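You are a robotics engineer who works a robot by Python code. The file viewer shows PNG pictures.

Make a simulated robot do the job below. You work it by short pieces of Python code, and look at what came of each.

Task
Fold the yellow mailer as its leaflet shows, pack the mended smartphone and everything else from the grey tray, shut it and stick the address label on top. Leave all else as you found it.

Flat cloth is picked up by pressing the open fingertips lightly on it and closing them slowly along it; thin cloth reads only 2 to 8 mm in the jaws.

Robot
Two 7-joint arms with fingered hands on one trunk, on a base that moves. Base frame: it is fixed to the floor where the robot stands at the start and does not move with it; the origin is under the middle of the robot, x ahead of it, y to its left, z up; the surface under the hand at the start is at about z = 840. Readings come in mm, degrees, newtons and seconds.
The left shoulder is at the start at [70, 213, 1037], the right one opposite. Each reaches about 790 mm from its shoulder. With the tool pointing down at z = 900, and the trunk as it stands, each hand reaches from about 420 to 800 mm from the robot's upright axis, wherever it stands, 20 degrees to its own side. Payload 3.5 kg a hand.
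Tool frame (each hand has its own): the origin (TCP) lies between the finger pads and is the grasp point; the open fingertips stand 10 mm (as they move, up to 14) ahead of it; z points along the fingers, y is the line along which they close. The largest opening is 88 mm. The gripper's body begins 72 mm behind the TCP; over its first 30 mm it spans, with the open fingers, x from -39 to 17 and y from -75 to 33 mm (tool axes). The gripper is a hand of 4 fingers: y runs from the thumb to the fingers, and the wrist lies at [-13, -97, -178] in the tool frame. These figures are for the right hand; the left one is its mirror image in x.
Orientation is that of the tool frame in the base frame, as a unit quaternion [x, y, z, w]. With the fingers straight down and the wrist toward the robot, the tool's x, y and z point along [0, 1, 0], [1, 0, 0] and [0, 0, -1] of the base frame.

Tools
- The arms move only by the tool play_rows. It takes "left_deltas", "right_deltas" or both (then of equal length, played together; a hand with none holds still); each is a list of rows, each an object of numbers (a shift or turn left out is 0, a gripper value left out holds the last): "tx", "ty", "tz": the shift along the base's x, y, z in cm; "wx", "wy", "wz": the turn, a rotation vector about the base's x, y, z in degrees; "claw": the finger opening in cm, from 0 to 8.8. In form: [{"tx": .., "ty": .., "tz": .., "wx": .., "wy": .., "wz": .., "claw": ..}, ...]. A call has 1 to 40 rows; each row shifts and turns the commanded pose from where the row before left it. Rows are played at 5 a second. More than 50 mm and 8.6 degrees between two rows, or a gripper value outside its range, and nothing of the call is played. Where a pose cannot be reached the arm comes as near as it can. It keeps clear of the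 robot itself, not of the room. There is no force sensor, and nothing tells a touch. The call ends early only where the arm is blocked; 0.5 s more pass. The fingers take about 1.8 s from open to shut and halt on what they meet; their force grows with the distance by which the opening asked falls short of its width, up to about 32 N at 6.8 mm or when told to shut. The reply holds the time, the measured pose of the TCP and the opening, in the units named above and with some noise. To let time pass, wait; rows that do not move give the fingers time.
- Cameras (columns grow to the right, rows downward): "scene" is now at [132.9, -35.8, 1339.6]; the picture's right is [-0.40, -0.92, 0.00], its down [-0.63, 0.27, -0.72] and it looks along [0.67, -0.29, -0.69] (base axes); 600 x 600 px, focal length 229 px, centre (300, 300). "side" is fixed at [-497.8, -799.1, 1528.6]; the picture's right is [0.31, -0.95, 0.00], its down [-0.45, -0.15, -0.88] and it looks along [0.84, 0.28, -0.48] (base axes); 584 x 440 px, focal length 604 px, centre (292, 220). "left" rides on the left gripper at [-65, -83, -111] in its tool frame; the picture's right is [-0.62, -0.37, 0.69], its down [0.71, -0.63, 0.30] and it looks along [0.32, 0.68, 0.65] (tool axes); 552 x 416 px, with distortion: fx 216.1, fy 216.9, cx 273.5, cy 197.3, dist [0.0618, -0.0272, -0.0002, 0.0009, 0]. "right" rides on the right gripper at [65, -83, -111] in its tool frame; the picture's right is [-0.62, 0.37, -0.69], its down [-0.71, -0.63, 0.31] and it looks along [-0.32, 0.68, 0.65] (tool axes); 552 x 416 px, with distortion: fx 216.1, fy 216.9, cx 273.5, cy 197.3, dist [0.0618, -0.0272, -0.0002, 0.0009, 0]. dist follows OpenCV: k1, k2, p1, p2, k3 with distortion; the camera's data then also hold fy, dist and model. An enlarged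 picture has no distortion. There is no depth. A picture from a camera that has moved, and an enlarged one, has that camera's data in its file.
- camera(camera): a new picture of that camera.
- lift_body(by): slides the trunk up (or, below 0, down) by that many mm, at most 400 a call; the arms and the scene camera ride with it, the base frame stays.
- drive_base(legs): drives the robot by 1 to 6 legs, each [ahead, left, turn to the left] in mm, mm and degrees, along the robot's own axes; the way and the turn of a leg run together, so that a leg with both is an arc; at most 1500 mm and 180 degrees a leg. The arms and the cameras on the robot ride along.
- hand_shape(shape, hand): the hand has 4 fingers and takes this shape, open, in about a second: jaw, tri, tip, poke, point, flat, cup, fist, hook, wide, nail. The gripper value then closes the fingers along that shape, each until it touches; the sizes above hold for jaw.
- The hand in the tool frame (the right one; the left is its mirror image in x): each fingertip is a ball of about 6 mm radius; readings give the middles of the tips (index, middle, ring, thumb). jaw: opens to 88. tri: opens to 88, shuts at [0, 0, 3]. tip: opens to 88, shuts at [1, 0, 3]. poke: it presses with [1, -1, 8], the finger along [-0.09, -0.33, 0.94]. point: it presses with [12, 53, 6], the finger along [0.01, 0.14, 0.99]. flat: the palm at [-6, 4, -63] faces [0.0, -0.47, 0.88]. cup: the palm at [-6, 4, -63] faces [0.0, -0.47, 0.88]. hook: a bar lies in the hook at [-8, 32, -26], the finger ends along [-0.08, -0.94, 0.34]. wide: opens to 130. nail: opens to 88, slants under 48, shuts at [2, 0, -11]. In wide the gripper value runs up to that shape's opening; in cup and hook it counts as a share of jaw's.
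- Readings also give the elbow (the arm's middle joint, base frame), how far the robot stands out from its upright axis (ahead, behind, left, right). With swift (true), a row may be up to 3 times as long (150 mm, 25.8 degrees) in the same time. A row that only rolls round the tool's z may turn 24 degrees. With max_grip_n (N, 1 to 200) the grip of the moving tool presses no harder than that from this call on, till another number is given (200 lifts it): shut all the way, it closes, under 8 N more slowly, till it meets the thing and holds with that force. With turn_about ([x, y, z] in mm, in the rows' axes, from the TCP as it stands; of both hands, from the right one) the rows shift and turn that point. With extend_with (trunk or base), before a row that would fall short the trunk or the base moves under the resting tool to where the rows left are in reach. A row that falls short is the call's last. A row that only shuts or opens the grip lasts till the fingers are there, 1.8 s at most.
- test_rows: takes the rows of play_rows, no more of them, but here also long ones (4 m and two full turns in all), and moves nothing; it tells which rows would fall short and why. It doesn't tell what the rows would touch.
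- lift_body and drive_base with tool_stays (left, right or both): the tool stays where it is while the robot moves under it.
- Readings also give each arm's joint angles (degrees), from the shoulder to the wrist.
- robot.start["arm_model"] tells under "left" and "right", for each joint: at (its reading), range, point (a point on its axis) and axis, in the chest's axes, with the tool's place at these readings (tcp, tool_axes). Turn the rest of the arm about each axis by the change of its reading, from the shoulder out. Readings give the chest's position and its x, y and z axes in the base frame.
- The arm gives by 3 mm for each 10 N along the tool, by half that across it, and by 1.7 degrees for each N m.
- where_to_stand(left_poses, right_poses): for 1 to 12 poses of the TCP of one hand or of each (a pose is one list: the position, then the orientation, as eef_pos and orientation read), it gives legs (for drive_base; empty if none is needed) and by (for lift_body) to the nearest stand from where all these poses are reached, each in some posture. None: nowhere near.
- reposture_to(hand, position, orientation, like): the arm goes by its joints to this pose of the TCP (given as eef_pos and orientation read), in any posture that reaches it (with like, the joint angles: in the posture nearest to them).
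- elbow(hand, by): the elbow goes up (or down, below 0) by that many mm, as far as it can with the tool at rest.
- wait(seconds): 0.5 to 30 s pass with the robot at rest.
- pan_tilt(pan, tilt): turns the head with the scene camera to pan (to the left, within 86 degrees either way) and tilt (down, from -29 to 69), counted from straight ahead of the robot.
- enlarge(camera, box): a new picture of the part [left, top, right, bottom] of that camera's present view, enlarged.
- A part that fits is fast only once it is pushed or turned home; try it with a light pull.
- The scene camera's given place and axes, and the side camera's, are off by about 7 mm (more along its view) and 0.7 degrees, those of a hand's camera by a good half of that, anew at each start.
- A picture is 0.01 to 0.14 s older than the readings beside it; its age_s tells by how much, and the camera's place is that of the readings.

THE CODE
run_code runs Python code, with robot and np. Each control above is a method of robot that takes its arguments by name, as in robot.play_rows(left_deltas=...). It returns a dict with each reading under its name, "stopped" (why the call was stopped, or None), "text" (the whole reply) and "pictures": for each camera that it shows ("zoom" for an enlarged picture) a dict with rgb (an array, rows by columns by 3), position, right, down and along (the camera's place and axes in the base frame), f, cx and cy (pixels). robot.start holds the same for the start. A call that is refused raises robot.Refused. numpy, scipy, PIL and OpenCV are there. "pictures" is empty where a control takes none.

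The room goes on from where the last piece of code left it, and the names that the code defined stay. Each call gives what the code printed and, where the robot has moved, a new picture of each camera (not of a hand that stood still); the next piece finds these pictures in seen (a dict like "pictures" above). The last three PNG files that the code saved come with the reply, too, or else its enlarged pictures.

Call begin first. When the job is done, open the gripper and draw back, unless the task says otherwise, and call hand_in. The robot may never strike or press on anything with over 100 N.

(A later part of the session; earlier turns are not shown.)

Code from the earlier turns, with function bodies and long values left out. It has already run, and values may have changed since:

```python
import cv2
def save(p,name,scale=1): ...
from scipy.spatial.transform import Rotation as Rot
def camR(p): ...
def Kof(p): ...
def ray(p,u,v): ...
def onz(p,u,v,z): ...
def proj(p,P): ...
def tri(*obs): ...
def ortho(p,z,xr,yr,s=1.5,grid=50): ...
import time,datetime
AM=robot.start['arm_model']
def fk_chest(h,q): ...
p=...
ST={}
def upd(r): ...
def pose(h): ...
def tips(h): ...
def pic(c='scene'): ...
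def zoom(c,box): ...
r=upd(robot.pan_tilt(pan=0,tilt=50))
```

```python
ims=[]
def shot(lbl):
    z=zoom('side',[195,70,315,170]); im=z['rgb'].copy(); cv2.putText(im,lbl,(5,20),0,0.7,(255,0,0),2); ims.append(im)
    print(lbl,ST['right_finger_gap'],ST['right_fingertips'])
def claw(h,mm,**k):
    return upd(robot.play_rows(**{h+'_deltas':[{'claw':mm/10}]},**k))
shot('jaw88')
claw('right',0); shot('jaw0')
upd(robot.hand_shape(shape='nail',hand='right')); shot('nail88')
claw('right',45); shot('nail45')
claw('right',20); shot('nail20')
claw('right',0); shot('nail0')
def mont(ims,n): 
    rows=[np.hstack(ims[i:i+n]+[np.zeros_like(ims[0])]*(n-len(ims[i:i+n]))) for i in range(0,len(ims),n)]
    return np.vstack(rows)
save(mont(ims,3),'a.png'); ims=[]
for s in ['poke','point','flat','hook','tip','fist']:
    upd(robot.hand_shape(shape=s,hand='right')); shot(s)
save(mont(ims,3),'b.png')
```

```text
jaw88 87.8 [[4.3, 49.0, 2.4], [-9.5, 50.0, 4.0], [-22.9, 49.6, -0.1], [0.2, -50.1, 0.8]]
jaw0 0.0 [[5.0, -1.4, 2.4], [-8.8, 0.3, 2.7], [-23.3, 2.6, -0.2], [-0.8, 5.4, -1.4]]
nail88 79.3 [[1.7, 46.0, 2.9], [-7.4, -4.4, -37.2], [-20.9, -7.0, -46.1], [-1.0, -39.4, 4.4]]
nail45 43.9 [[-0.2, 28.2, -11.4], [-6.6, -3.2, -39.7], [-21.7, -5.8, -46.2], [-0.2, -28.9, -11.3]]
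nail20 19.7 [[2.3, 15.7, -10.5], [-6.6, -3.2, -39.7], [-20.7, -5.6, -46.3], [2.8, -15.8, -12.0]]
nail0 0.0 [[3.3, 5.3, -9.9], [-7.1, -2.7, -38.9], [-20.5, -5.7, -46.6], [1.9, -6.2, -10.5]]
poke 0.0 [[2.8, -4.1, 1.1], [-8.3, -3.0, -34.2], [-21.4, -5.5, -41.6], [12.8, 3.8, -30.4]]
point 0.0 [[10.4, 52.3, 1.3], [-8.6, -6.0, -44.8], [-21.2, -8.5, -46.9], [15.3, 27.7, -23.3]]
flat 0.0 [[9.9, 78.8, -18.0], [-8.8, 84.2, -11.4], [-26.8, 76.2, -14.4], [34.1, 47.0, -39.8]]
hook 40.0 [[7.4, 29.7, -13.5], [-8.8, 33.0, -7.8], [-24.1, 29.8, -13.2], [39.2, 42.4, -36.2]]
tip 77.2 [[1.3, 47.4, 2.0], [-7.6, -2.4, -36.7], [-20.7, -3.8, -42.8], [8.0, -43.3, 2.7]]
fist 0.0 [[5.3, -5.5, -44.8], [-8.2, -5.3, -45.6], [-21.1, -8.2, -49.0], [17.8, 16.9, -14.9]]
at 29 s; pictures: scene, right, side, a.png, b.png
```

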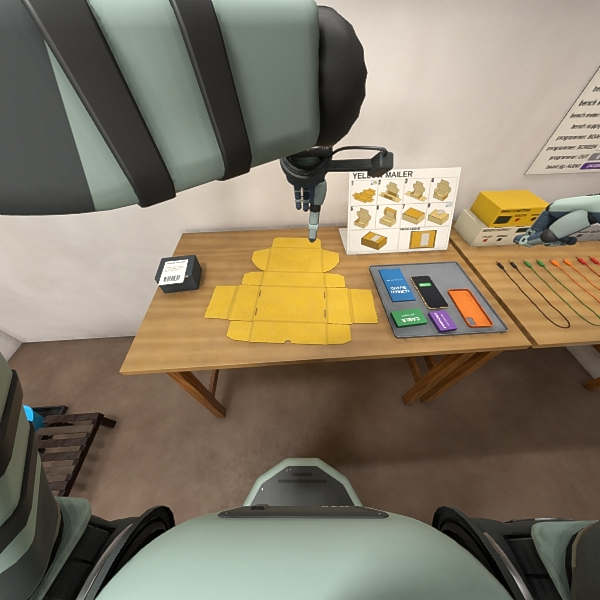

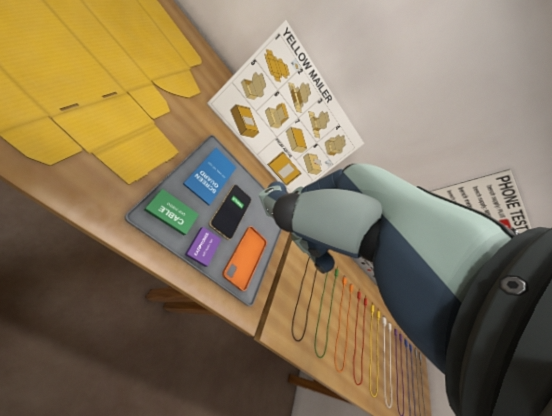

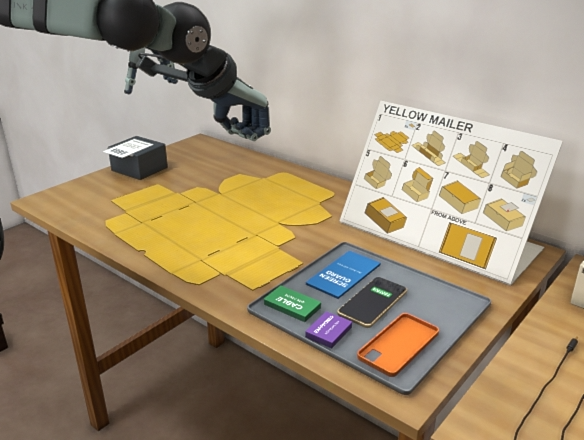

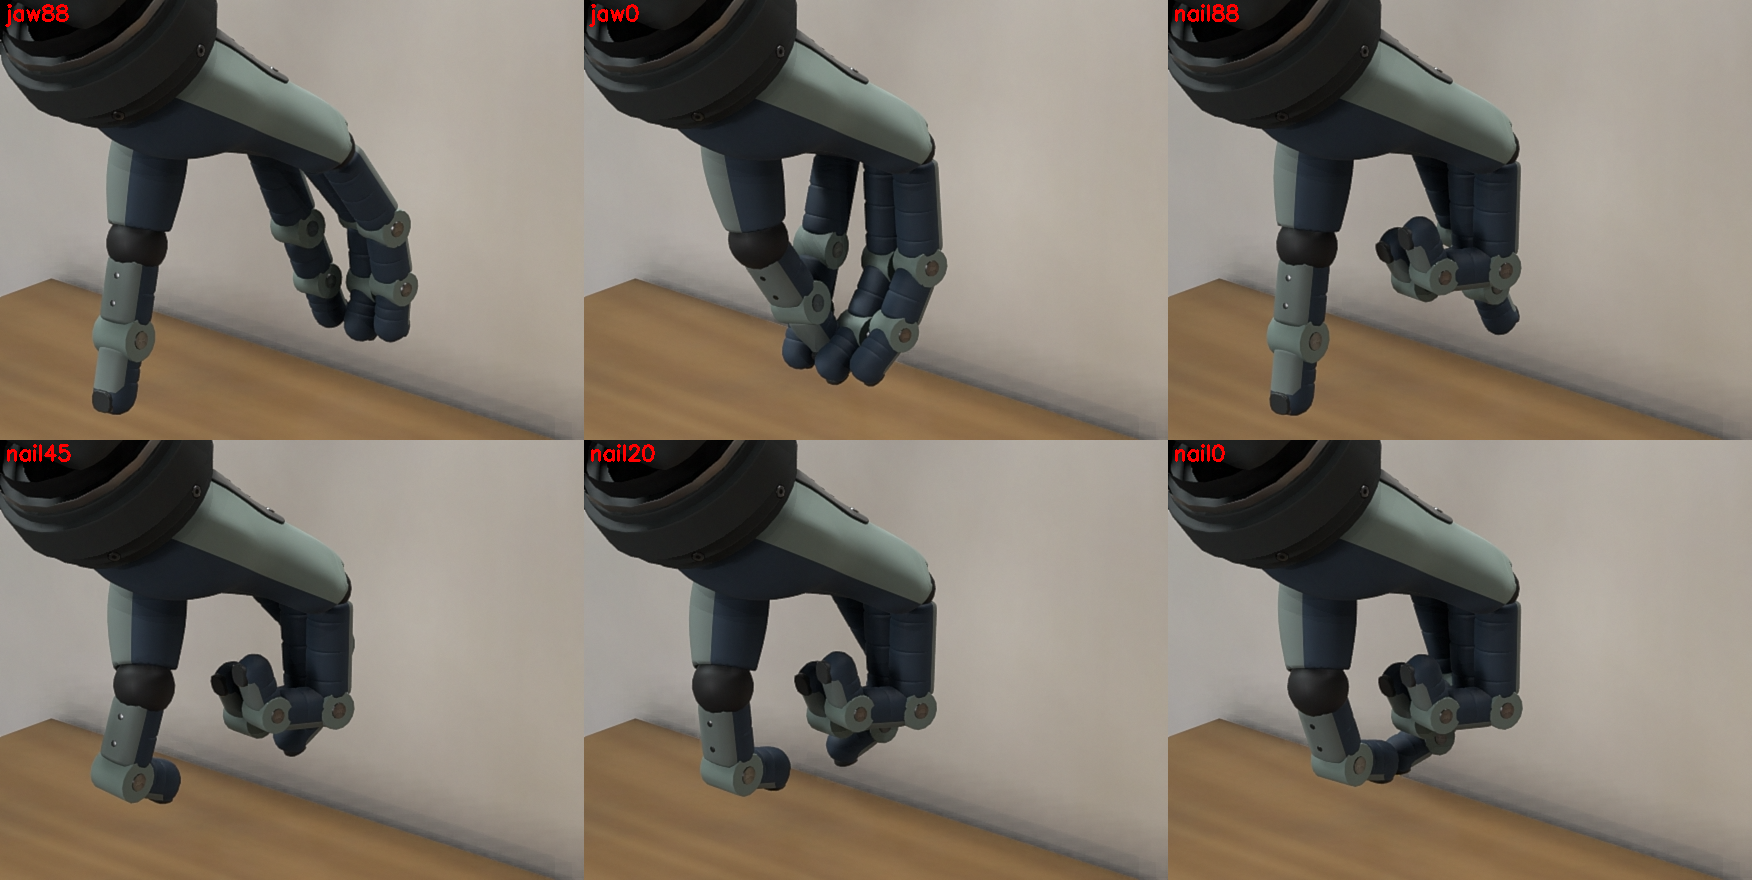

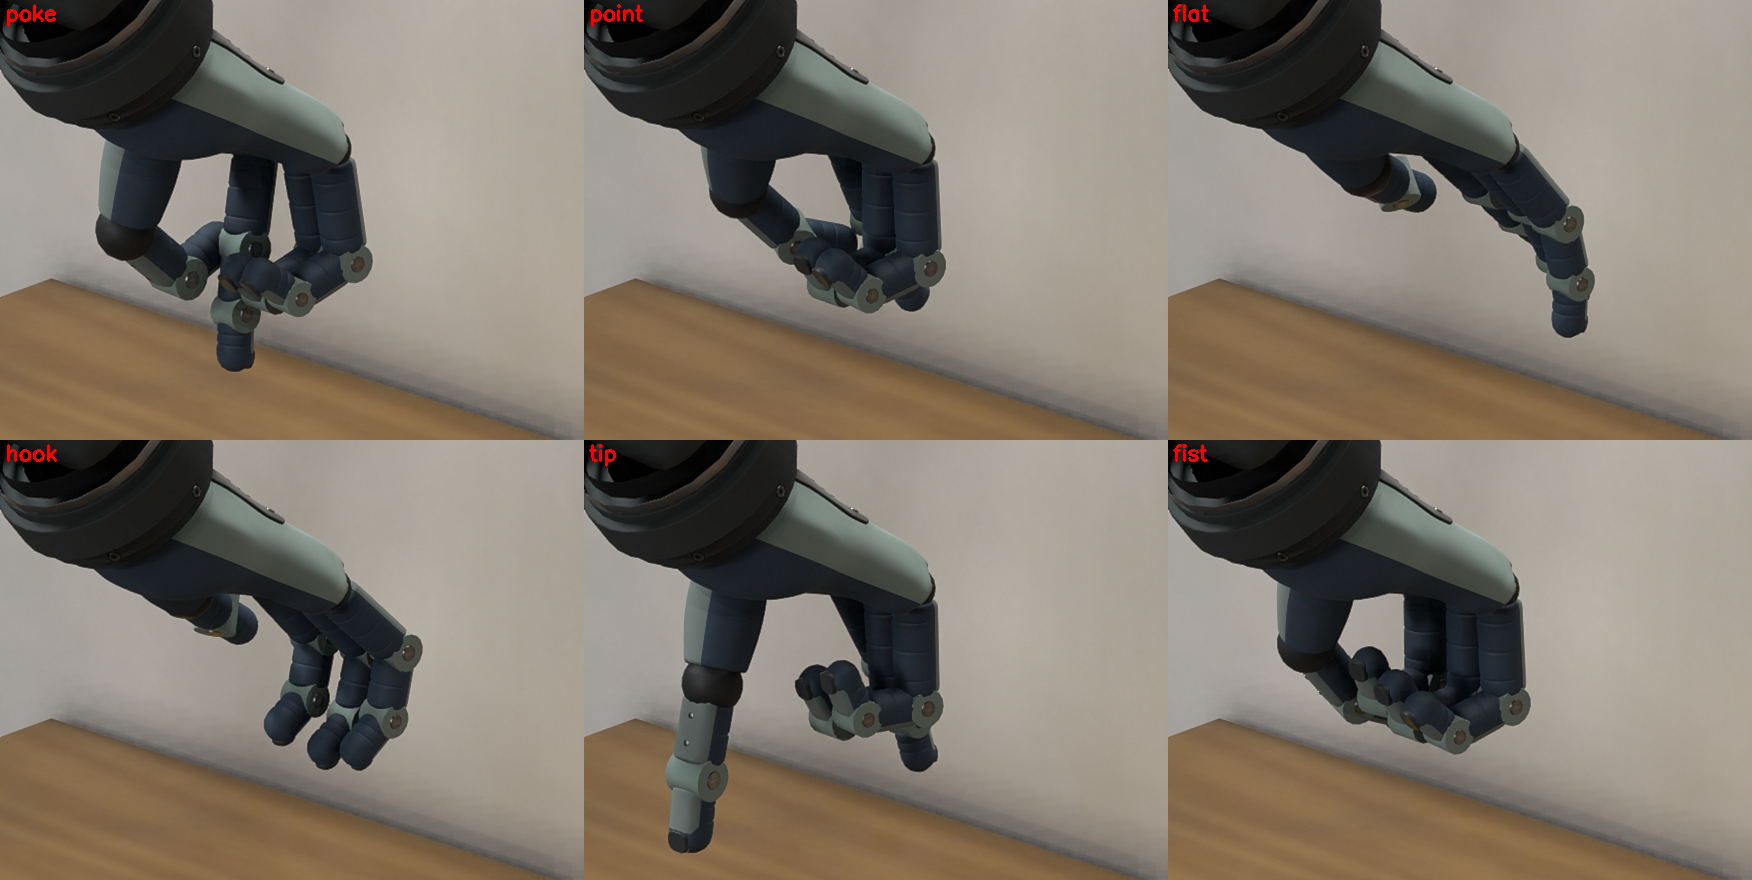

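```python
from scipy.optimize import least_squares
upd(robot.hand_shape(shape='nail',hand='right'))
def Rz(a): return Rot.from_euler('z',a,degrees=True).as_matrix()
def Ry(a): return Rot.from_euler('y',a,degrees=True).as_matrix()
def Rx(a): return Rot.from_euler('x',a,degrees=True).as_matrix()
R0=np.array([[0,1,0],[1,0,0],[0,0,-1.]]).T
WF={'o':np.array([597.,-202.,840.]),'yaw':-27.}
def w2b(p): return np.array(p,float)@Rz(WF['yaw']).T+WF['o']
def b2w(p): return (np.array(p,float)-WF['o'])@Rz(WF['yaw'])
def ori(yaw=0,pitch=0,roll=0): return Rz(yaw)@Ry(-pitch)@Rx(roll)@R0   # in work frame
CMD={}
def sync(h): CMD[h]=pose(h)
sync('left');sync('right')
def cw(h): return b2w(CMD[h][0]),Rz(-WF['yaw'])@CMD[h][1]
def mw(h): p,R=pose(h); return b2w(p),Rz(-WF['yaw'])@R
def tw(h): return b2w(tips(h))
def ypr(R):
    e=Rot.from_matrix(R@R0.T).as_euler('ZYX',degrees=True); return np.array([e[0],-e[1],e[2]])
def err(h):
    p,R=mw(h);c,Rc=cw(h); return p-c,np.degrees(Rot.from_matrix(R@Rc.T).as_rotvec())
def stat(hs=('left','right')):
    for h in hs:
        p,R=mw(h);e=err(h)
        print(h[0].upper(),'tcp',p,'ypr',ypr(R),'err',e[0],e[1],'gap',ST[h+'_finger_gap'],'idx',tw(h)[0],'th',tw(h)[3],'q',np.round(ST[h+'_joint angles']).astype(int))
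def interp(h,wps,v,w):
    # wps: (p,R[,claw]) in work frame -> list of base poses
    out=[];p0,Ra=CMD[h]
    for wp in wps:
        p1=w2b(wp[0]);Rb=Rz(WF['yaw'])@wp[1];c=wp[2] if len(wp)>2 else None
        rv=Rot.from_matrix(Rb@Ra.T).as_rotvec()
        n=max(1,int(np.ceil(max(np.linalg.norm(p1-p0)/v,np.degrees(np.linalg.norm(rv))/w)-1e-6)))
        for i in range(1,n+1): out.append((p0+(p1-p0)*i/n,Rot.from_rotvec(rv*i/n).as_matrix()@Ra,c))
        p0,Ra=p1,Rb
    return out
def torows(h,ps):
    rows=[];p0,Ra=CMD[h]
    for p,R,c in ps:
        d=(p-p0)/10;rv=np.degrees(Rot.from_matrix(R@Ra.T).as_rotvec())
        row=dict(tx=d[0],ty=d[1],tz=d[2],wx=rv[0],wy=rv[1],wz=rv[2]);row={k:float(x) for k,x in row.items()}
        if c is not None: row['claw']=float(c)/10
        rows.append(row);p0,Ra=p,R
    return rows
LAST={}
def go(L=None,R=None,v=25,w=6,test=False,**kw):
    P={h:interp(h,x,v,w) for h,x in (('left',L),('right',R)) if x}
    n=max(len(x) for x in P.values())
    for h in P: P[h]+= [P[h][-1]]*(n-len(P[h]))
    if test:
        r=robot.test_rows(**{h+'_deltas':torows(h,P[h][:40]) for h in P}); print(r['text']); return r
    for i in range(0,n,40):
        r=upd(robot.play_rows(**{h+'_deltas':torows(h,P[h][i:i+40]) for h in P},**kw)); LAST['r']=r
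        for h in P: CMD[h]=P[h][i:i+40][-1][:2]
        if r.get('stopped'):
            print(r['text'][:600]); raise RuntimeError('stopped')
        for h in P:
            if np.linalg.norm(err(h)[0])>15: print(r['text'][:600]); stat(); raise RuntimeError('far from command')
    return r
def at(pt,R,off,c=None):
    # pose that puts tool-frame point off at pt
    p=np.array(pt,float)-R@np.array(off,float); return (p,R) if c is None else (p,R,c)
def rel(h,d,c=None):
    p,R=cw(h); return (p+np.array(d,float),R) if c is None else (p+np.array(d,float),R,c)
def chest(): return np.array(ST['chest position']),np.array(ST['chest axes']).T
def ik(h,p,R,q0=None,dchest=(0,0,0),wq=0.02):
    c,Rc=chest(); c=c+Rz(WF['yaw'])@np.array(dchest,float)
    pt=Rc.T@(w2b(p)-c);Rt=Rc.T@Rz(WF['yaw'])@R
    lo,hi=np.array(AM[h]['range']).T; q0=np.clip(np.array(ST[h+'_joint angles'] if q0 is None else q0,float),lo+2.1,hi-2.1)
    def f(q):
        a,Ra,_=fk_chest(h,q); return np.r_[a-pt,np.degrees(Rot.from_matrix(Ra@Rt.T).as_rotvec())*4,(q-q0)*wq]
    s=least_squares(f,q0,bounds=(lo+2,hi-2)); pts=b2w(fk_chest(h,s.x)[2]@Rc.T+c)
    return s.x,np.linalg.norm(s.fun[:6]),pts
def repost(h,p,R,like=None):
    k={} if like is None else {'like':[float(x) for x in like]}
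    r=upd(robot.reposture_to(hand=h,position=[float(x) for x in w2b(p)],orientation=[float(x) for x in Rot.from_matrix(Rz(WF['yaw'])@R).as_quat()],**k)); sync(h); return r
def wortho(p,z=0,xr=(-260,420),yr=(-340,340),s=1.4,grid=50):
    q=dict(p); Rm=Rz(WF['yaw'])
    q['position']=b2w(p['position'])
    for k in('right','down','along'): q[k]=np.array(p[k])@Rm
    return ortho(q,z,xr,yr,s,grid)
def zoomw(c,pts,m=10,full=None):
    f=full or pic(c); uv=proj(f,w2b(pts)); H,W=f['rgb'].shape[:2]
    l,t=np.maximum(uv.min(0)-m,0); r_,b=np.minimum(uv.max(0)+m,[W,H]); return zoom(c,[l,t,r_,b])
Z5=zoomw('scene',[[-170,290,0],[-170,-290,0],[380,150,0],[380,-150,0]],3)
save(wortho(Z5,3,s=1.6),'a.png')
stat(); print(b2w(chest()[0]))
```

```text
L tcp [-112.5  -50.7  380. ] ypr [ 1.8 -0.1  0.1] err [0. 0. 0.] [0. 0. 0.] gap 87.5 idx [-63.6 -53.8 377.9] th [-162.3  -52.4  379.3] q [158  -6  49  78  52 -38  -4]
R tcp [-190.8 -399.9  370.2] ypr [ 1.8 -0.1  0.1] err [0. 0. 0.] [0. 0. 0.] gap 79.5 idx [-146.1 -396.7  366.6] th [-234.8 -397.8  367.2] q [170  -9 -55 107 -52 -33  -6]
[-626.8  -48.8  316.7]
at 31 s; pictures: scene, right, side, a.png
```

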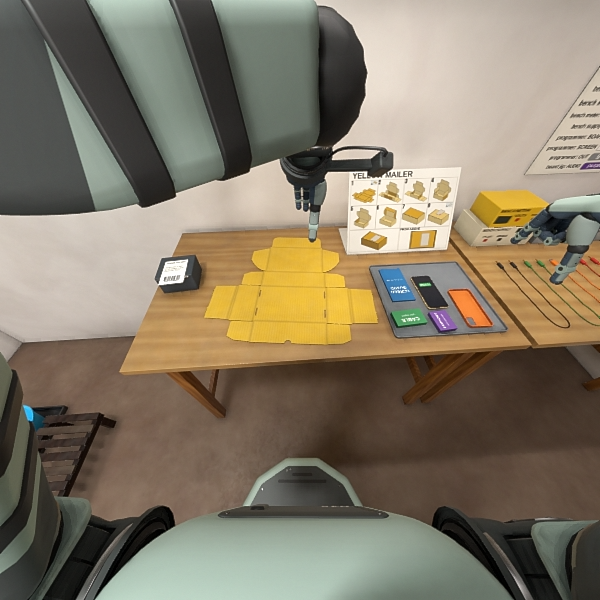

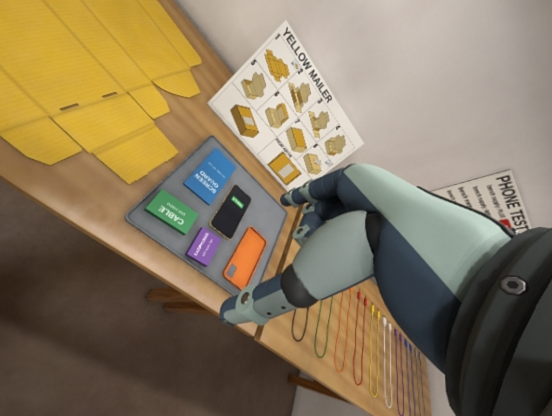

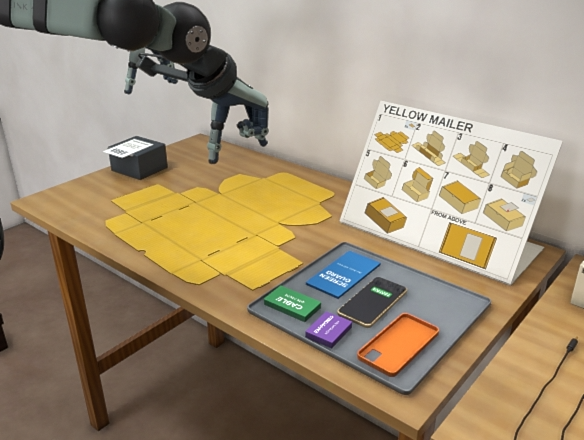

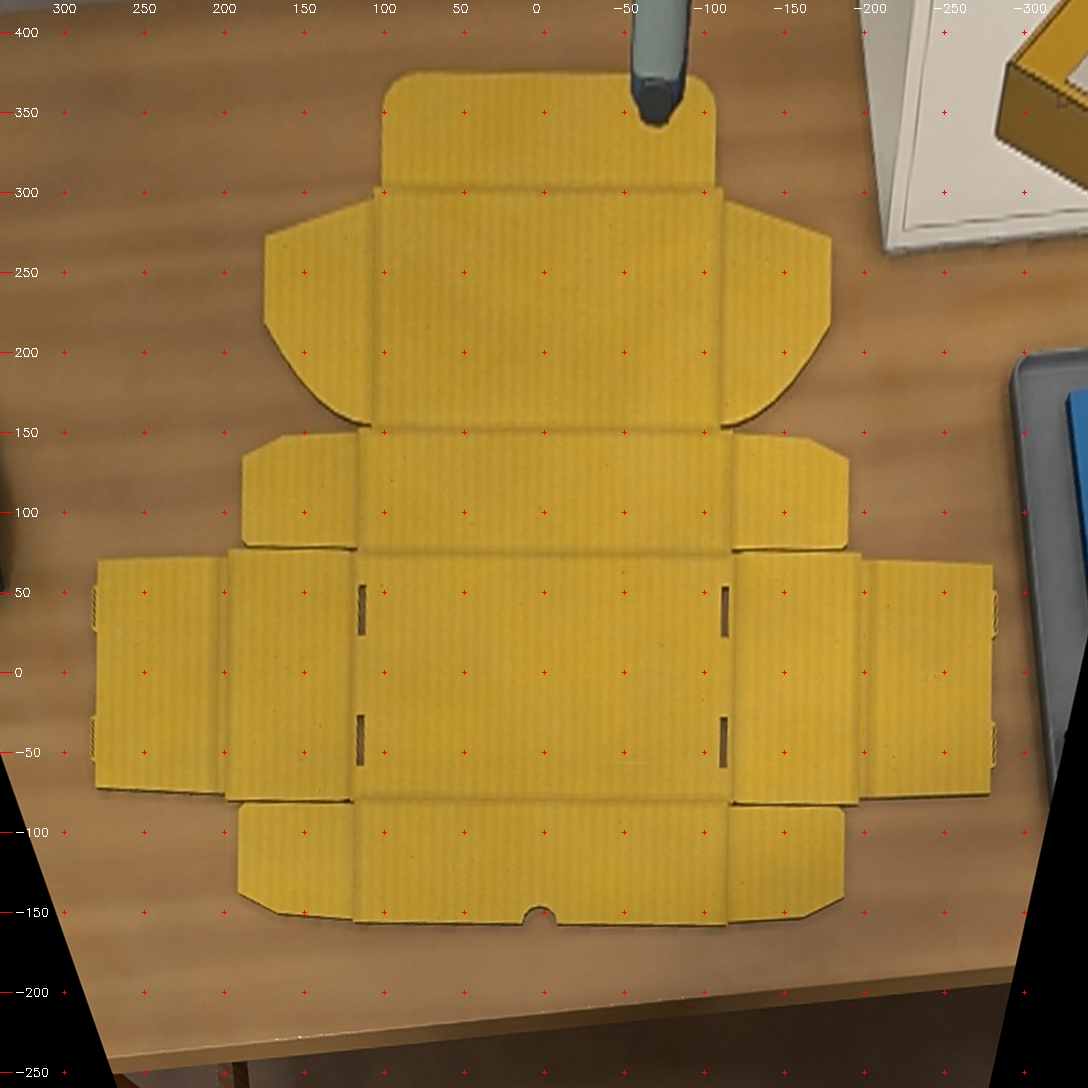

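```python
rng=np.random.default_rng(0)
def iks(h,p,R,n=25,dchest=(0,0,0),show=True):
    lo,hi=np.array(AM[h]['range']).T; sols=[]
    c,Rc=chest(); c=c+Rz(WF['yaw'])@np.array(dchest,float)
    pt=Rc.T@(w2b(p)-c);Rt=Rc.T@Rz(WF['yaw'])@R
    mid=(lo+hi)/2;half=(hi-lo)/2
    def f(q):
        a,Ra,_=fk_chest(h,q); return np.r_[a-pt,np.degrees(Rot.from_matrix(Ra@Rt.T).as_rotvec())*4,3*((q-mid)/half)**3]
    for i in range(n):
        s=least_squares(f,lo+(hi-lo)*rng.uniform(.1,.9,7),bounds=(lo+1,hi-1),max_nfev=60)
        if np.linalg.norm(s.fun[:6])<2 and all(np.abs(s.x-t[0]).max()>20 for t in sols):
            sols.append((s.x,np.min(half-np.abs(s.x-mid)),b2w(fk_chest(h,s.x)[2]@Rc.T+c)))
    sols.sort(key=lambda t:-t[1])
    if show:
        for q,m,pts in sols: print('   q',np.round(q).astype(int),'margin',round(m),'elbow',np.round(pts[3]))
    return sols
for nm,p,R in [('front scoop',[-130,-60,5],ori(0,15)),('front over',[-40,-60,60],ori(0,-30)),('side scoop',[0,-255,5],ori(90,15)),('side scoop60',[0,-255,5],ori(65,15)),('side over',[0,-110,80],ori(90,-30)),('lid',[330,-80,5],ori(90,10)),('hold',[20,-60,5],ori(20,0))]:
    for dz in (0,120):
        print(nm,dz); iks('right',p,R,10,dchest=(50,49,dz))
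```

```text
front scoop 0
   q [  56   38   84  127  -23   90 -107] margin 17 elbow [-292. -362.  171.]
   q [111 -10  38 124  70  49  51] margin 13 elbow [-228. -132.  398.]
front scoop 120
   q [ 75  18  55 106  45  76 -12] margin 38 elbow [-226. -270.  344.]
   q [ -6   4 141 106 -47  44 171] margin 1 elbow [-509. -212.  138.]
front over 0
   q [115   3  41  74  47 -29 -14] margin 26 elbow [-225. -199.  420.]
front over 120
   q [ 96   2  44  63  47 -18 -20] margin 25 elbow [-206. -192.  446.]
side scoop 0
   q [ 85  36  41  38 -25 -74 -95] margin 36 elbow [-250. -360.  272.]
   q [  64   13 -108   20   47  110  105] margin 5 elbow [-243. -296.  198.]
side scoop 120
side scoop60 0
   q [102  42  19  68 -32 -37 -80] margin 52 elbow [-268. -392.  335.]
side scoop60 120
   q [ 71  37  40  41 -31 -44 -86] margin 39 elbow [-269. -364.  334.]
   q [  47    5 -108   36   42   87  104] margin 28 elbow [-280. -257.  243.]
side over 0
   q [ 115    1   30   62   32  -50 -102] margin 24 elbow [-224. -193.  418.]
side over 120
   q [  99   -1   28   53   28  -42 -103] margin 22 elbow [-207. -183.  454.]
   q [ 97 -15 -23  48 -43 -39 -46] margin 8 elbow [-214. -137.  444.]
   q [  76  -17 -142    6  -72   54   28] margin 4 elbow [-219. -133.  386.]
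   q [ 77  -3 146   3  72  48 171] margin 1 elbow [-211. -171.  390.]
lid 0
lid 120
hold 0
   q [101  20  54  85  33  14 -43] margin 43 elbow [-216. -280.  353.]
hold 120
   q [ 79  18  61  69  25  20 -60] margin 41 elbow [-219. -270.  367.]
at 31 s; pictures: none, as the robot has not moved
```

```python
SIDE=robot.start['pictures']['side']
p=np.array([-150,-330,330.]); d=p-b2w(SIDE['position']); d/=np.linalg.norm(d)
x=d; z=np.array([0,0,-1.]); z-=x*(z@x); z/=np.linalg.norm(z); y=np.cross(z,x); Rv=np.array([x,y,z]).T
print(ypr(Rv)); go(R=[(p,Rv)],test=True)
go(R=[(p,Rv,45)]); upd(robot.wait(seconds=1)); stat(['right'])
def toolview(h,zp,x=0,yr=(-70,70),zr=(-90,20),s=6):
    p,R=pose(h); ys=np.arange(yr[0],yr[1],1/s); zs=np.arange(zr[0],zr[1],1/s); Z,Y=np.meshgrid(zs,ys,indexing='ij')
    P=p+np.stack([np.full(Y.size,x),Y.ravel(),Z.ravel()],1)@R.T; uv=proj(zp,P).astype(np.float32)
    im=cv2.remap(zp['rgb'],uv[:,0].reshape(Y.shape),uv[:,1].reshape(Y.shape),cv2.INTER_CUBIC).copy()
    for yy in range(yr[0],yr[1],10):
        for zz in range(zr[0],zr[1],10): cv2.drawMarker(im,(int((yy-yr[0])*s),int((zz-zr[0])*s)),(255,0,0),cv2.MARKER_CROSS,5,1)
    for yy in range(yr[0],yr[1],20): cv2.putText(im,str(yy),(int((yy-yr[0])*s)-10,12),0,0.45,(255,255,0),1)
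    for zz in range(zr[0],zr[1],20): cv2.putText(im,str(zz),(2,int((zz-zr[0])*s)+4),0,0.45,(255,255,0),1)
    for t in ST[h+'_fingertips']: cv2.circle(im,(int((t[1]-yr[0])*s),int((t[2]-zr[0])*s)),int(6*s),(0,255,0),1)
    return im
ims=[]
for c in (45,25):
    claw('right',c); uv=proj(SIDE,w2b(p+Rv@np.array([0,0,-35])))[0]
    zp=zoom('side',[uv[0]-48,uv[1]-36,uv[0]+48,uv[1]+36]); ims.append(toolview('right',zp)); print(ST['right_fingertips'])
save(np.hstack(ims),'a.png')
```

```text
[-38.4  -0.  -21.9]
right hand would fall short: row 2, 3, 4, 5, 6, 7, 8 (row 2: the arm would meet the robot's body; short by 4.0 mm and 2.0 degrees; another posture of the arm reaches the last pose; with extend_with the robot looks for a place from which the rows are in reach)
right fingertips at the last pose, as now bent (base frame): [[333.0, -472.0, 1168.0], [318.0, -420.0, 1209.0], [309.0, -423.0, 1220.0], [293.0, -382.0, 1169.0]]
time: 33.8
left_eef_pos: [471.7, -195.3, 1219.1]
left_orientation: [0.844, 0.536, 0.0, -0.001]
left_finger_gap: 87.5
left_shape: jaw
left_fingertips: [[-4.6, 48.8, 2.0], [9.0, 49.9, 3.2], [22.6, 49.9, 0.3], [-0.1, -49.8, 0.8]]
left_joint angles: [157.5, -6.3, 49.2, 78.1, 51.6, -38.2, -3.5]
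left_elbow: [263.0, 100.0, 1418.9]
right_eef_pos: [258.6, -462.1, 1200.8]
right_orientation: [0.879, 0.475, -0.036, 0.01]
right_finger_gap: 52.4
right_shape: nail
right_fingertips: [[0.2, 31.7, -6.8], [-8.7, -3.8, -39.3], [-21.6, -5.9, -45.8], [0.3, -31.2, -10.2]]
right_joint angles: [165.4, -19.6, -56.9, 11
L tcp [-114.7  -50.9  379.1] ypr [ 1.8 -0.1  0.1] err [-2.1 -0.2 -0.9] [0. 0. 0.] gap 87.5 idx [-65.8 -53.9 377. ] th [-164.5  -52.6  378.4] q [158  -6  49  78  52 -38  -4]
R tcp [-183.4 -385.4  360.8] ypr [-6.3 -1.  -4.2] err [-33.4 -55.4  30.8] [17.  -5.9 31.7] gap 52.4 idx [-151.7 -388.2  367. ] th [-214.2 -381.   371.5] q [165 -20 -57 110 -51 -29   2]
Traceback (most recent call last):
  File "code11", line 6, in <module>
    go(R=[(p,Rv,45)]); upd(robot.wait(seconds=1)); stat(['right'])
    ~~^^^^^^^^^^^^^^^
  File "code9", line 57, in go
    if np.linalg.norm(err(h)[0])>15: print(r['text'][:600]); stat(); raise RuntimeError('far from command')
                                                                     ^^^^^^^^^^^^^^^^^^^^^^^^^^^^^^^^^^^^^^
RuntimeError: far from command
at 34 s; pictures: scene, right, side
```

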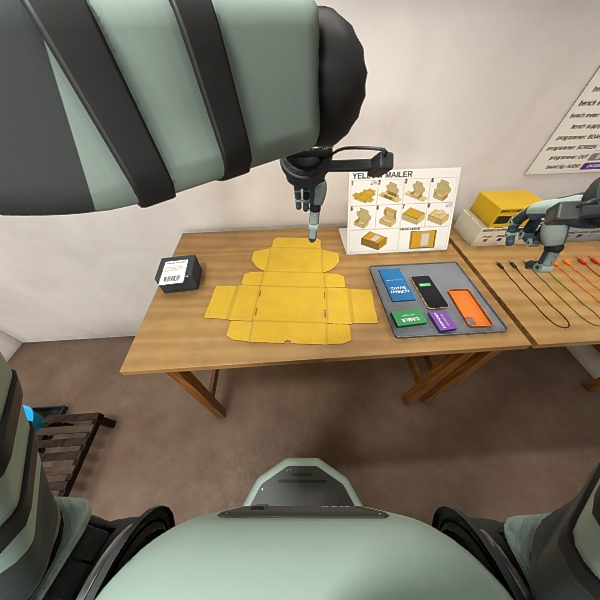

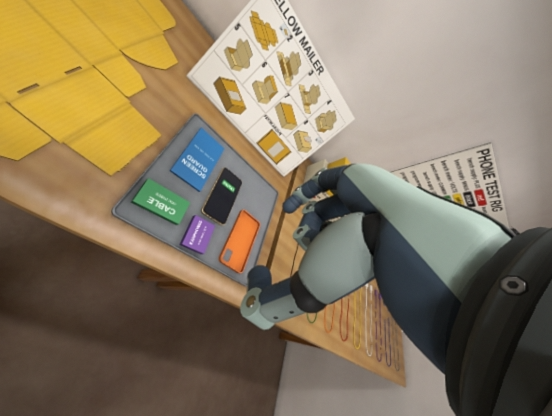

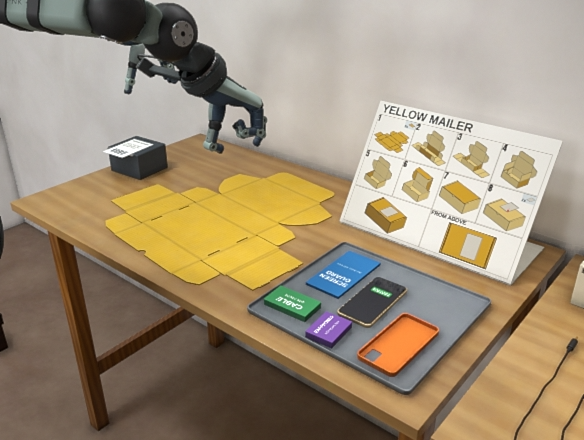

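```python
sync('left');sync('right')
def go(L=None,R=None,v=25,w=6,test=False,check=True,**kw):
    P={h:interp(h,x,v,w) for h,x in (('left',L),('right',R)) if x}
    n=max(len(x) for x in P.values())
    for h in P: P[h]+= [P[h][-1]]*(n-len(P[h]))
    if test or check:
        idx=list(range(n)) if n<=40 else sorted(set(np.linspace(0,n-1,40).round().astype(int)))
        r=robot.test_rows(**{h+'_deltas':torows(h,[P[h][i] for i in idx]) for h in P})
        bad='fall short' in r['text'] and 'would fall short' in r['text']
        if test: print(n,'rows:',r['text'].split('fingertips')[0][:500] if bad else 'ok'); return not bad
        if bad: print(r['text']); raise RuntimeError('would fall short; nothing moved')
    for i in range(0,n,40):
        r=upd(robot.play_rows(**{h+'_deltas':torows(h,P[h][i:i+40]) for h in P},**kw)); LAST['r']=r
        for h in P: CMD[h]=P[h][i:i+40][-1][:2]
        if r.get('stopped'):
            stat(); raise RuntimeError('stopped')
        for h in P:
            if np.linalg.norm(err(h)[0])>15: print(r['text'][-400:]); stat(); raise RuntimeError('far from command')
    return r
print(robot.test_rows(right_deltas=[{'tx':1}])['text'])
s=iks('right',[-90,-270,230],ori(0,0),10); repost('right',[-90,-270,230],ori(0,0),like=s[0][0])
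s=iks('left',[-90,200,230],ori(0,0),10); repost('left',[-90,200,230],ori(0,0),like=s[0][0])
stat()
```

```text
every row is in reach
right fingertips at the last pose, as now bent (base frame): [[295.0, -478.0, 1209.0], [264.0, -465.0, 1241.0], [256.0, -474.0, 1249.0], [245.0, -445.0, 1212.0]]
   q [143  42  48 109  58  -2 -26] margin 26 elbow [-391. -436.  490.]
   q [ -43  135 -122  108   65    1  -28] margin 12 elbow [-381. -448.  468.]
   q [149  35  34 106  44  -7 -26] margin 21 elbow [-419.  324.  517.]
L tcp [-89.8 199.5 230.5] ypr [-0.1 -0.   0. ] err [0. 0. 0.] [0. 0. 0.] gap 87.5 idx [-41.  194.8 228.5] th [-139.6  199.5  229.7] q [149  35  34 106  44  -7 -26]
R tcp [ -89.7 -270.   231.2] ypr [-0.1 -0.4  0.1] err [-0.7  1.   1.3] [0. 0. 0.] gap 44.4 idx [ -61.6 -269.8  240.8] th [-118.7 -268.2  242.6] q [144  42  48 109  58  -2 -26]
at 40 s; pictures: scene, right, left, side
```

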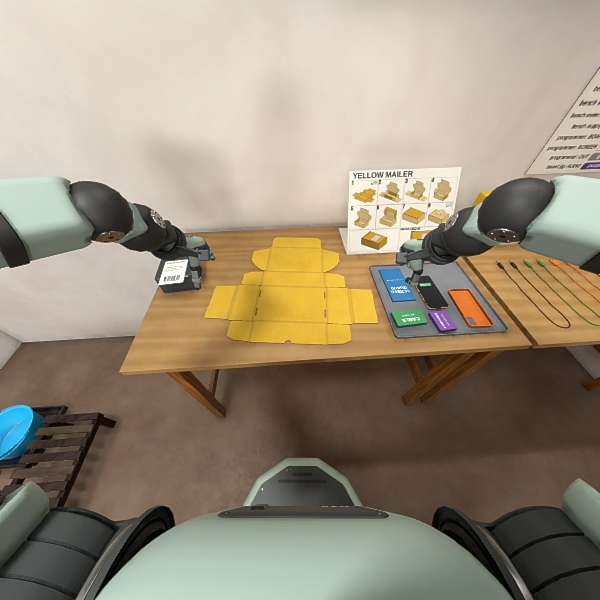

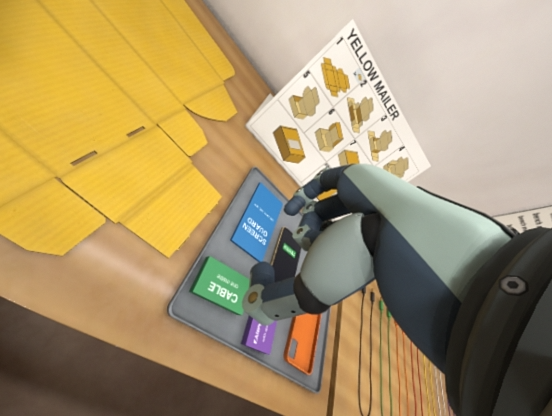

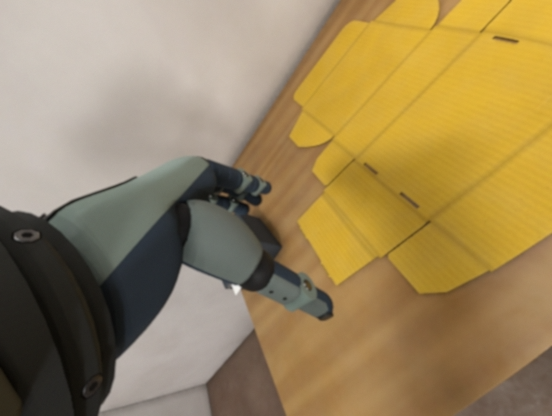

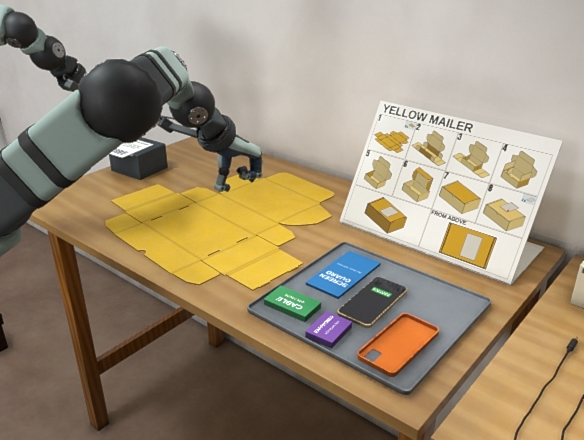

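```python
upd(robot.wait(seconds=0.5)); sync('left');sync('right')
p=np.array([-70,-250,190.]); d=p-b2w(SIDE['position']); d/=np.linalg.norm(d)
x=d; z=np.array([0,0,-1.]); z-=x*(z@x); z/=np.linalg.norm(z); y=np.cross(z,x); Rv=np.array([x,y,z]).T
print(ypr(Rv))
go(R=[(p,Rv,45)]); upd(robot.wait(seconds=1)); stat(['right'])
def toolview(h,zp,x=0,yr=(-70,70),zr=(-90,20),s=6):
    p,R=pose(h); ys=np.arange(yr[0],yr[1],1/s); zs=np.arange(zr[0],zr[1],1/s); Z,Y=np.meshgrid(zs,ys,indexing='ij')
    P=p+np.stack([np.full(Y.size,x),Y.ravel(),Z.ravel()],1)@R.T; uv=proj(zp,P).astype(np.float32)
    im=cv2.remap(zp['rgb'],uv[:,0].reshape(Y.shape),uv[:,1].reshape(Y.shape),cv2.INTER_CUBIC).copy()
    for yy in range(yr[0],yr[1],10):
        for zz in range(zr[0],zr[1],10): cv2.drawMarker(im,(int((yy-yr[0])*s),int((zz-zr[0])*s)),(255,0,0),cv2.MARKER_CROSS,5,1)
    for yy in range(yr[0],yr[1],20): cv2.putText(im,str(yy),(int((yy-yr[0])*s)-10,12),0,0.45,(255,255,0),1)
    for zz in range(zr[0],zr[1],20): cv2.putText(im,str(zz),(2,int((zz-zr[0])*s)+4),0,0.45,(255,255,0),1)
    for t in ST[h+'_fingertips']: cv2.circle(im,(int((t[1]-yr[0])*s),int((t[2]-zr[0])*s)),int(6*s),(0,255,0),1)
    return im
ims=[]
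for c in (45,25):
    claw('right',c); uv=proj(SIDE,w2b(p+Rv@np.array([0,0,-35])))[0]
    zp=zoom('side',[uv[0]-48,uv[1]-36,uv[0]+48,uv[1]+36]); ims.append(toolview('right',zp)); print(ST['right_fingertips'])
save(np.hstack(ims),'a.png')
```

```text
[-39.2  -0.  -26.4]
R tcp [ -69.9 -250.9  188.2] ypr [-39.    0.1 -26.2] err [ 0.1 -0.9 -1.8] [ 0.  -0.2  0.1] gap 44.4 idx [ -45.3 -265.1  197. ] th [ -88.5 -227.5  197.4] q [131 -10  24  77  71 -29   4]
[[0.2, 28.1, -9.8], [-8.7, -3.8, -39.3], [-21.6, -5.9, -45.8], [1.7, -29.1, -11.2]]
[[2.1, 18.8, -10.2], [-7.8, -4.9, -39.6], [-20.7, -5.2, -46.5], [1.2, -20.0, -11.6]]
at 46 s; pictures: scene, right, side, a.png
```

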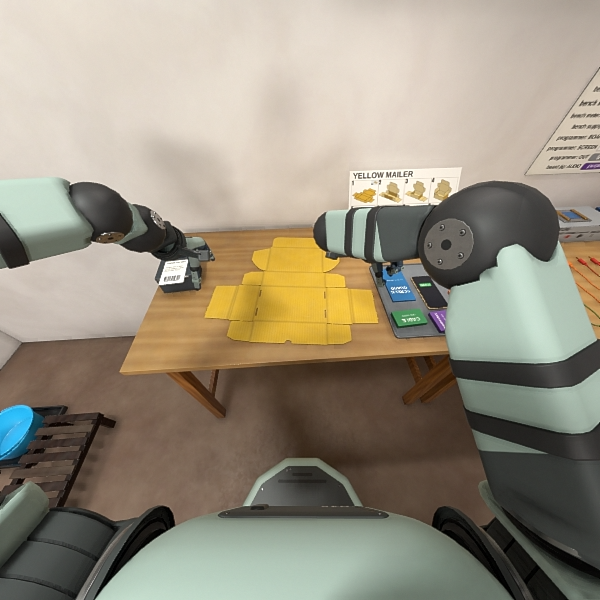

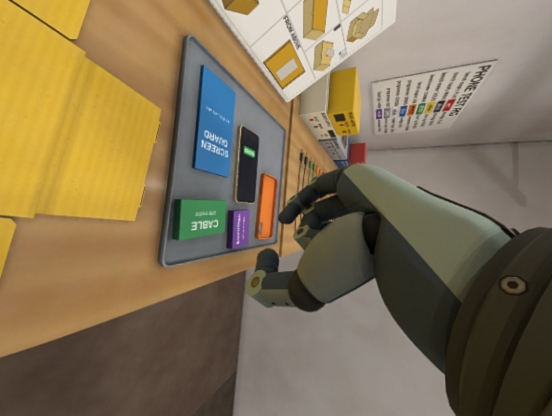

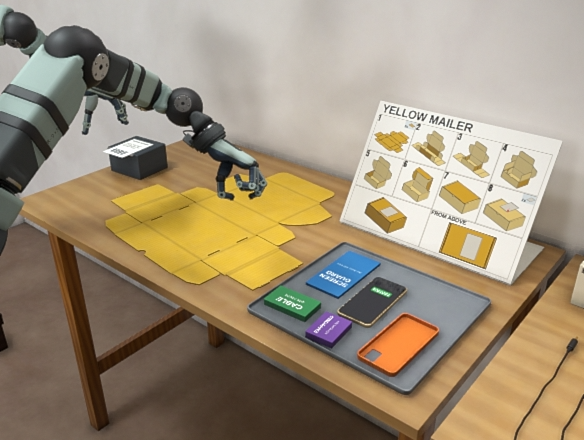

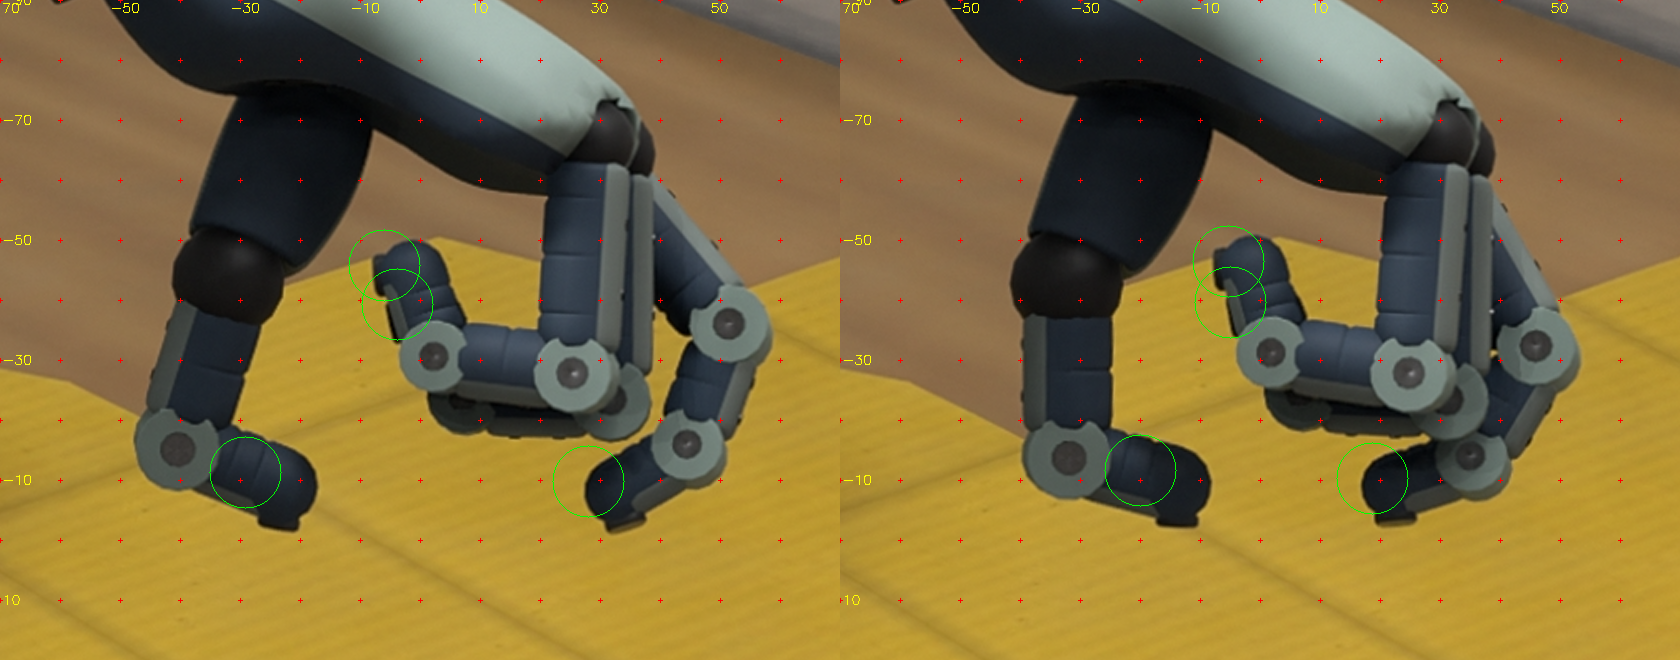

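```python
go(R=[([-90,-250,200],ori(10,0))],L=[([-90,200,200],ori(-10,0))])
upd(robot.drive_base(legs=[[40,45,-2]])); upd(robot.pan_tilt(pan=0,tilt=50))
upd(robot.hand_shape(shape='poke',hand='right')); upd(robot.hand_shape(shape='poke',hand='left'))
upd(robot.wait(seconds=1)); sync('left');sync('right'); stat(); print(b2w(chest()[0]),ST['robot x, y, heading'])
OBS=[];tiles=[]
def tipshot(h,cam,fi=0):
    f=pic(cam); P=tips(h)[fi]; uv=proj(f,P)[0]; a=50 if cam=='scene' else 48.6; b=50 if cam=='scene' else 36.6
    zp=zoom(cam,[uv[0]-a,uv[1]-b,uv[0]+a,uv[1]+b]); u,v=proj(zp,P)[0]
    k=3.0; M=np.array([[k,0,150-k*u],[0,k,150-k*v]]); im=cv2.warpAffine(zp['rgb'],M,(300,300),flags=cv2.INTER_CUBIC)
    rad=6*zp['f']/((P-zp['position'])@zp['along'])*k
    cv2.drawMarker(im,(150,150),(255,0,0),cv2.MARKER_CROSS,9,1); cv2.putText(im,'%d r%.0f'%(len(OBS),rad),(3,15),0,0.5,(255,255,255),1)
    for t in range(0,300,50): cv2.line(im,(t,294),(t,299),(255,0,0),1); cv2.line(im,(0,t),(5,t),(255,0,0),1)
    OBS.append(dict(cam=cam,P=P,zp=zp,u=u,v=v,k=k,rad=rad)); tiles.append(im)
for pl,pr,yw in [([-100,170,40],[-100,-170,40],40),([90,150,40],[90,-150,40],40),([0,120,160],[0,-120,160],50),([-130,130,230],[-130,-130,230],45)]:
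    go(L=[(pl,ori(-yw,10))],R=[(pr,ori(yw,10))]); upd(robot.wait(seconds=0.7))
    tipshot('left','scene');tipshot('right','scene')
save(mont(tiles,4),'a.png'); stat()
```

```text
L tcp [-42.3 227.7 200. ] ypr [-11.7  -0.1  -0.2] err [0. 0. 0.] [0. 0. 0.] gap 0.1 idx [-42.7 225.3 197.3] th [-45.9 223.8 235. ] q [146  38  32 107  36  -6 -37]
R tcp [ -57.7 -224.5  197.9] ypr [8.2 0.3 0.1] err [0. 0. 0.] [0. 0. 0.] gap 0.1 idx [ -57.6 -221.9  194.9] th [ -59.9 -218.6  232.8] q [150  33  26 113  32  -3 -28]
[-586.7   -3.6  316.5] [69.6, 61.5, -27.4]
L tcp [-131.1  127.5  230.7] ypr [-45.   10.    0.3] err [-1.1 -2.5  0.7] [ 0.2 -0.2  0. ] gap 0.1 idx [-132.4  125.4  228. ] th [-140.8  130.3  264.7] q [155  47  34 127  22  -7 -55]
R tcp [-131.1 -129.5  229.4] ypr [45.1 10.2  0. ] err [-1.1  0.5 -0.6] [ 0.2 -0.1  0.1] gap 0.1 idx [-132.2 -127.1  226.5] th [-140.6 -130.4  263.5] q [158  42  28 127  15  -7 -52]
at 66 s; pictures: scene, right, left, side, a.png
```

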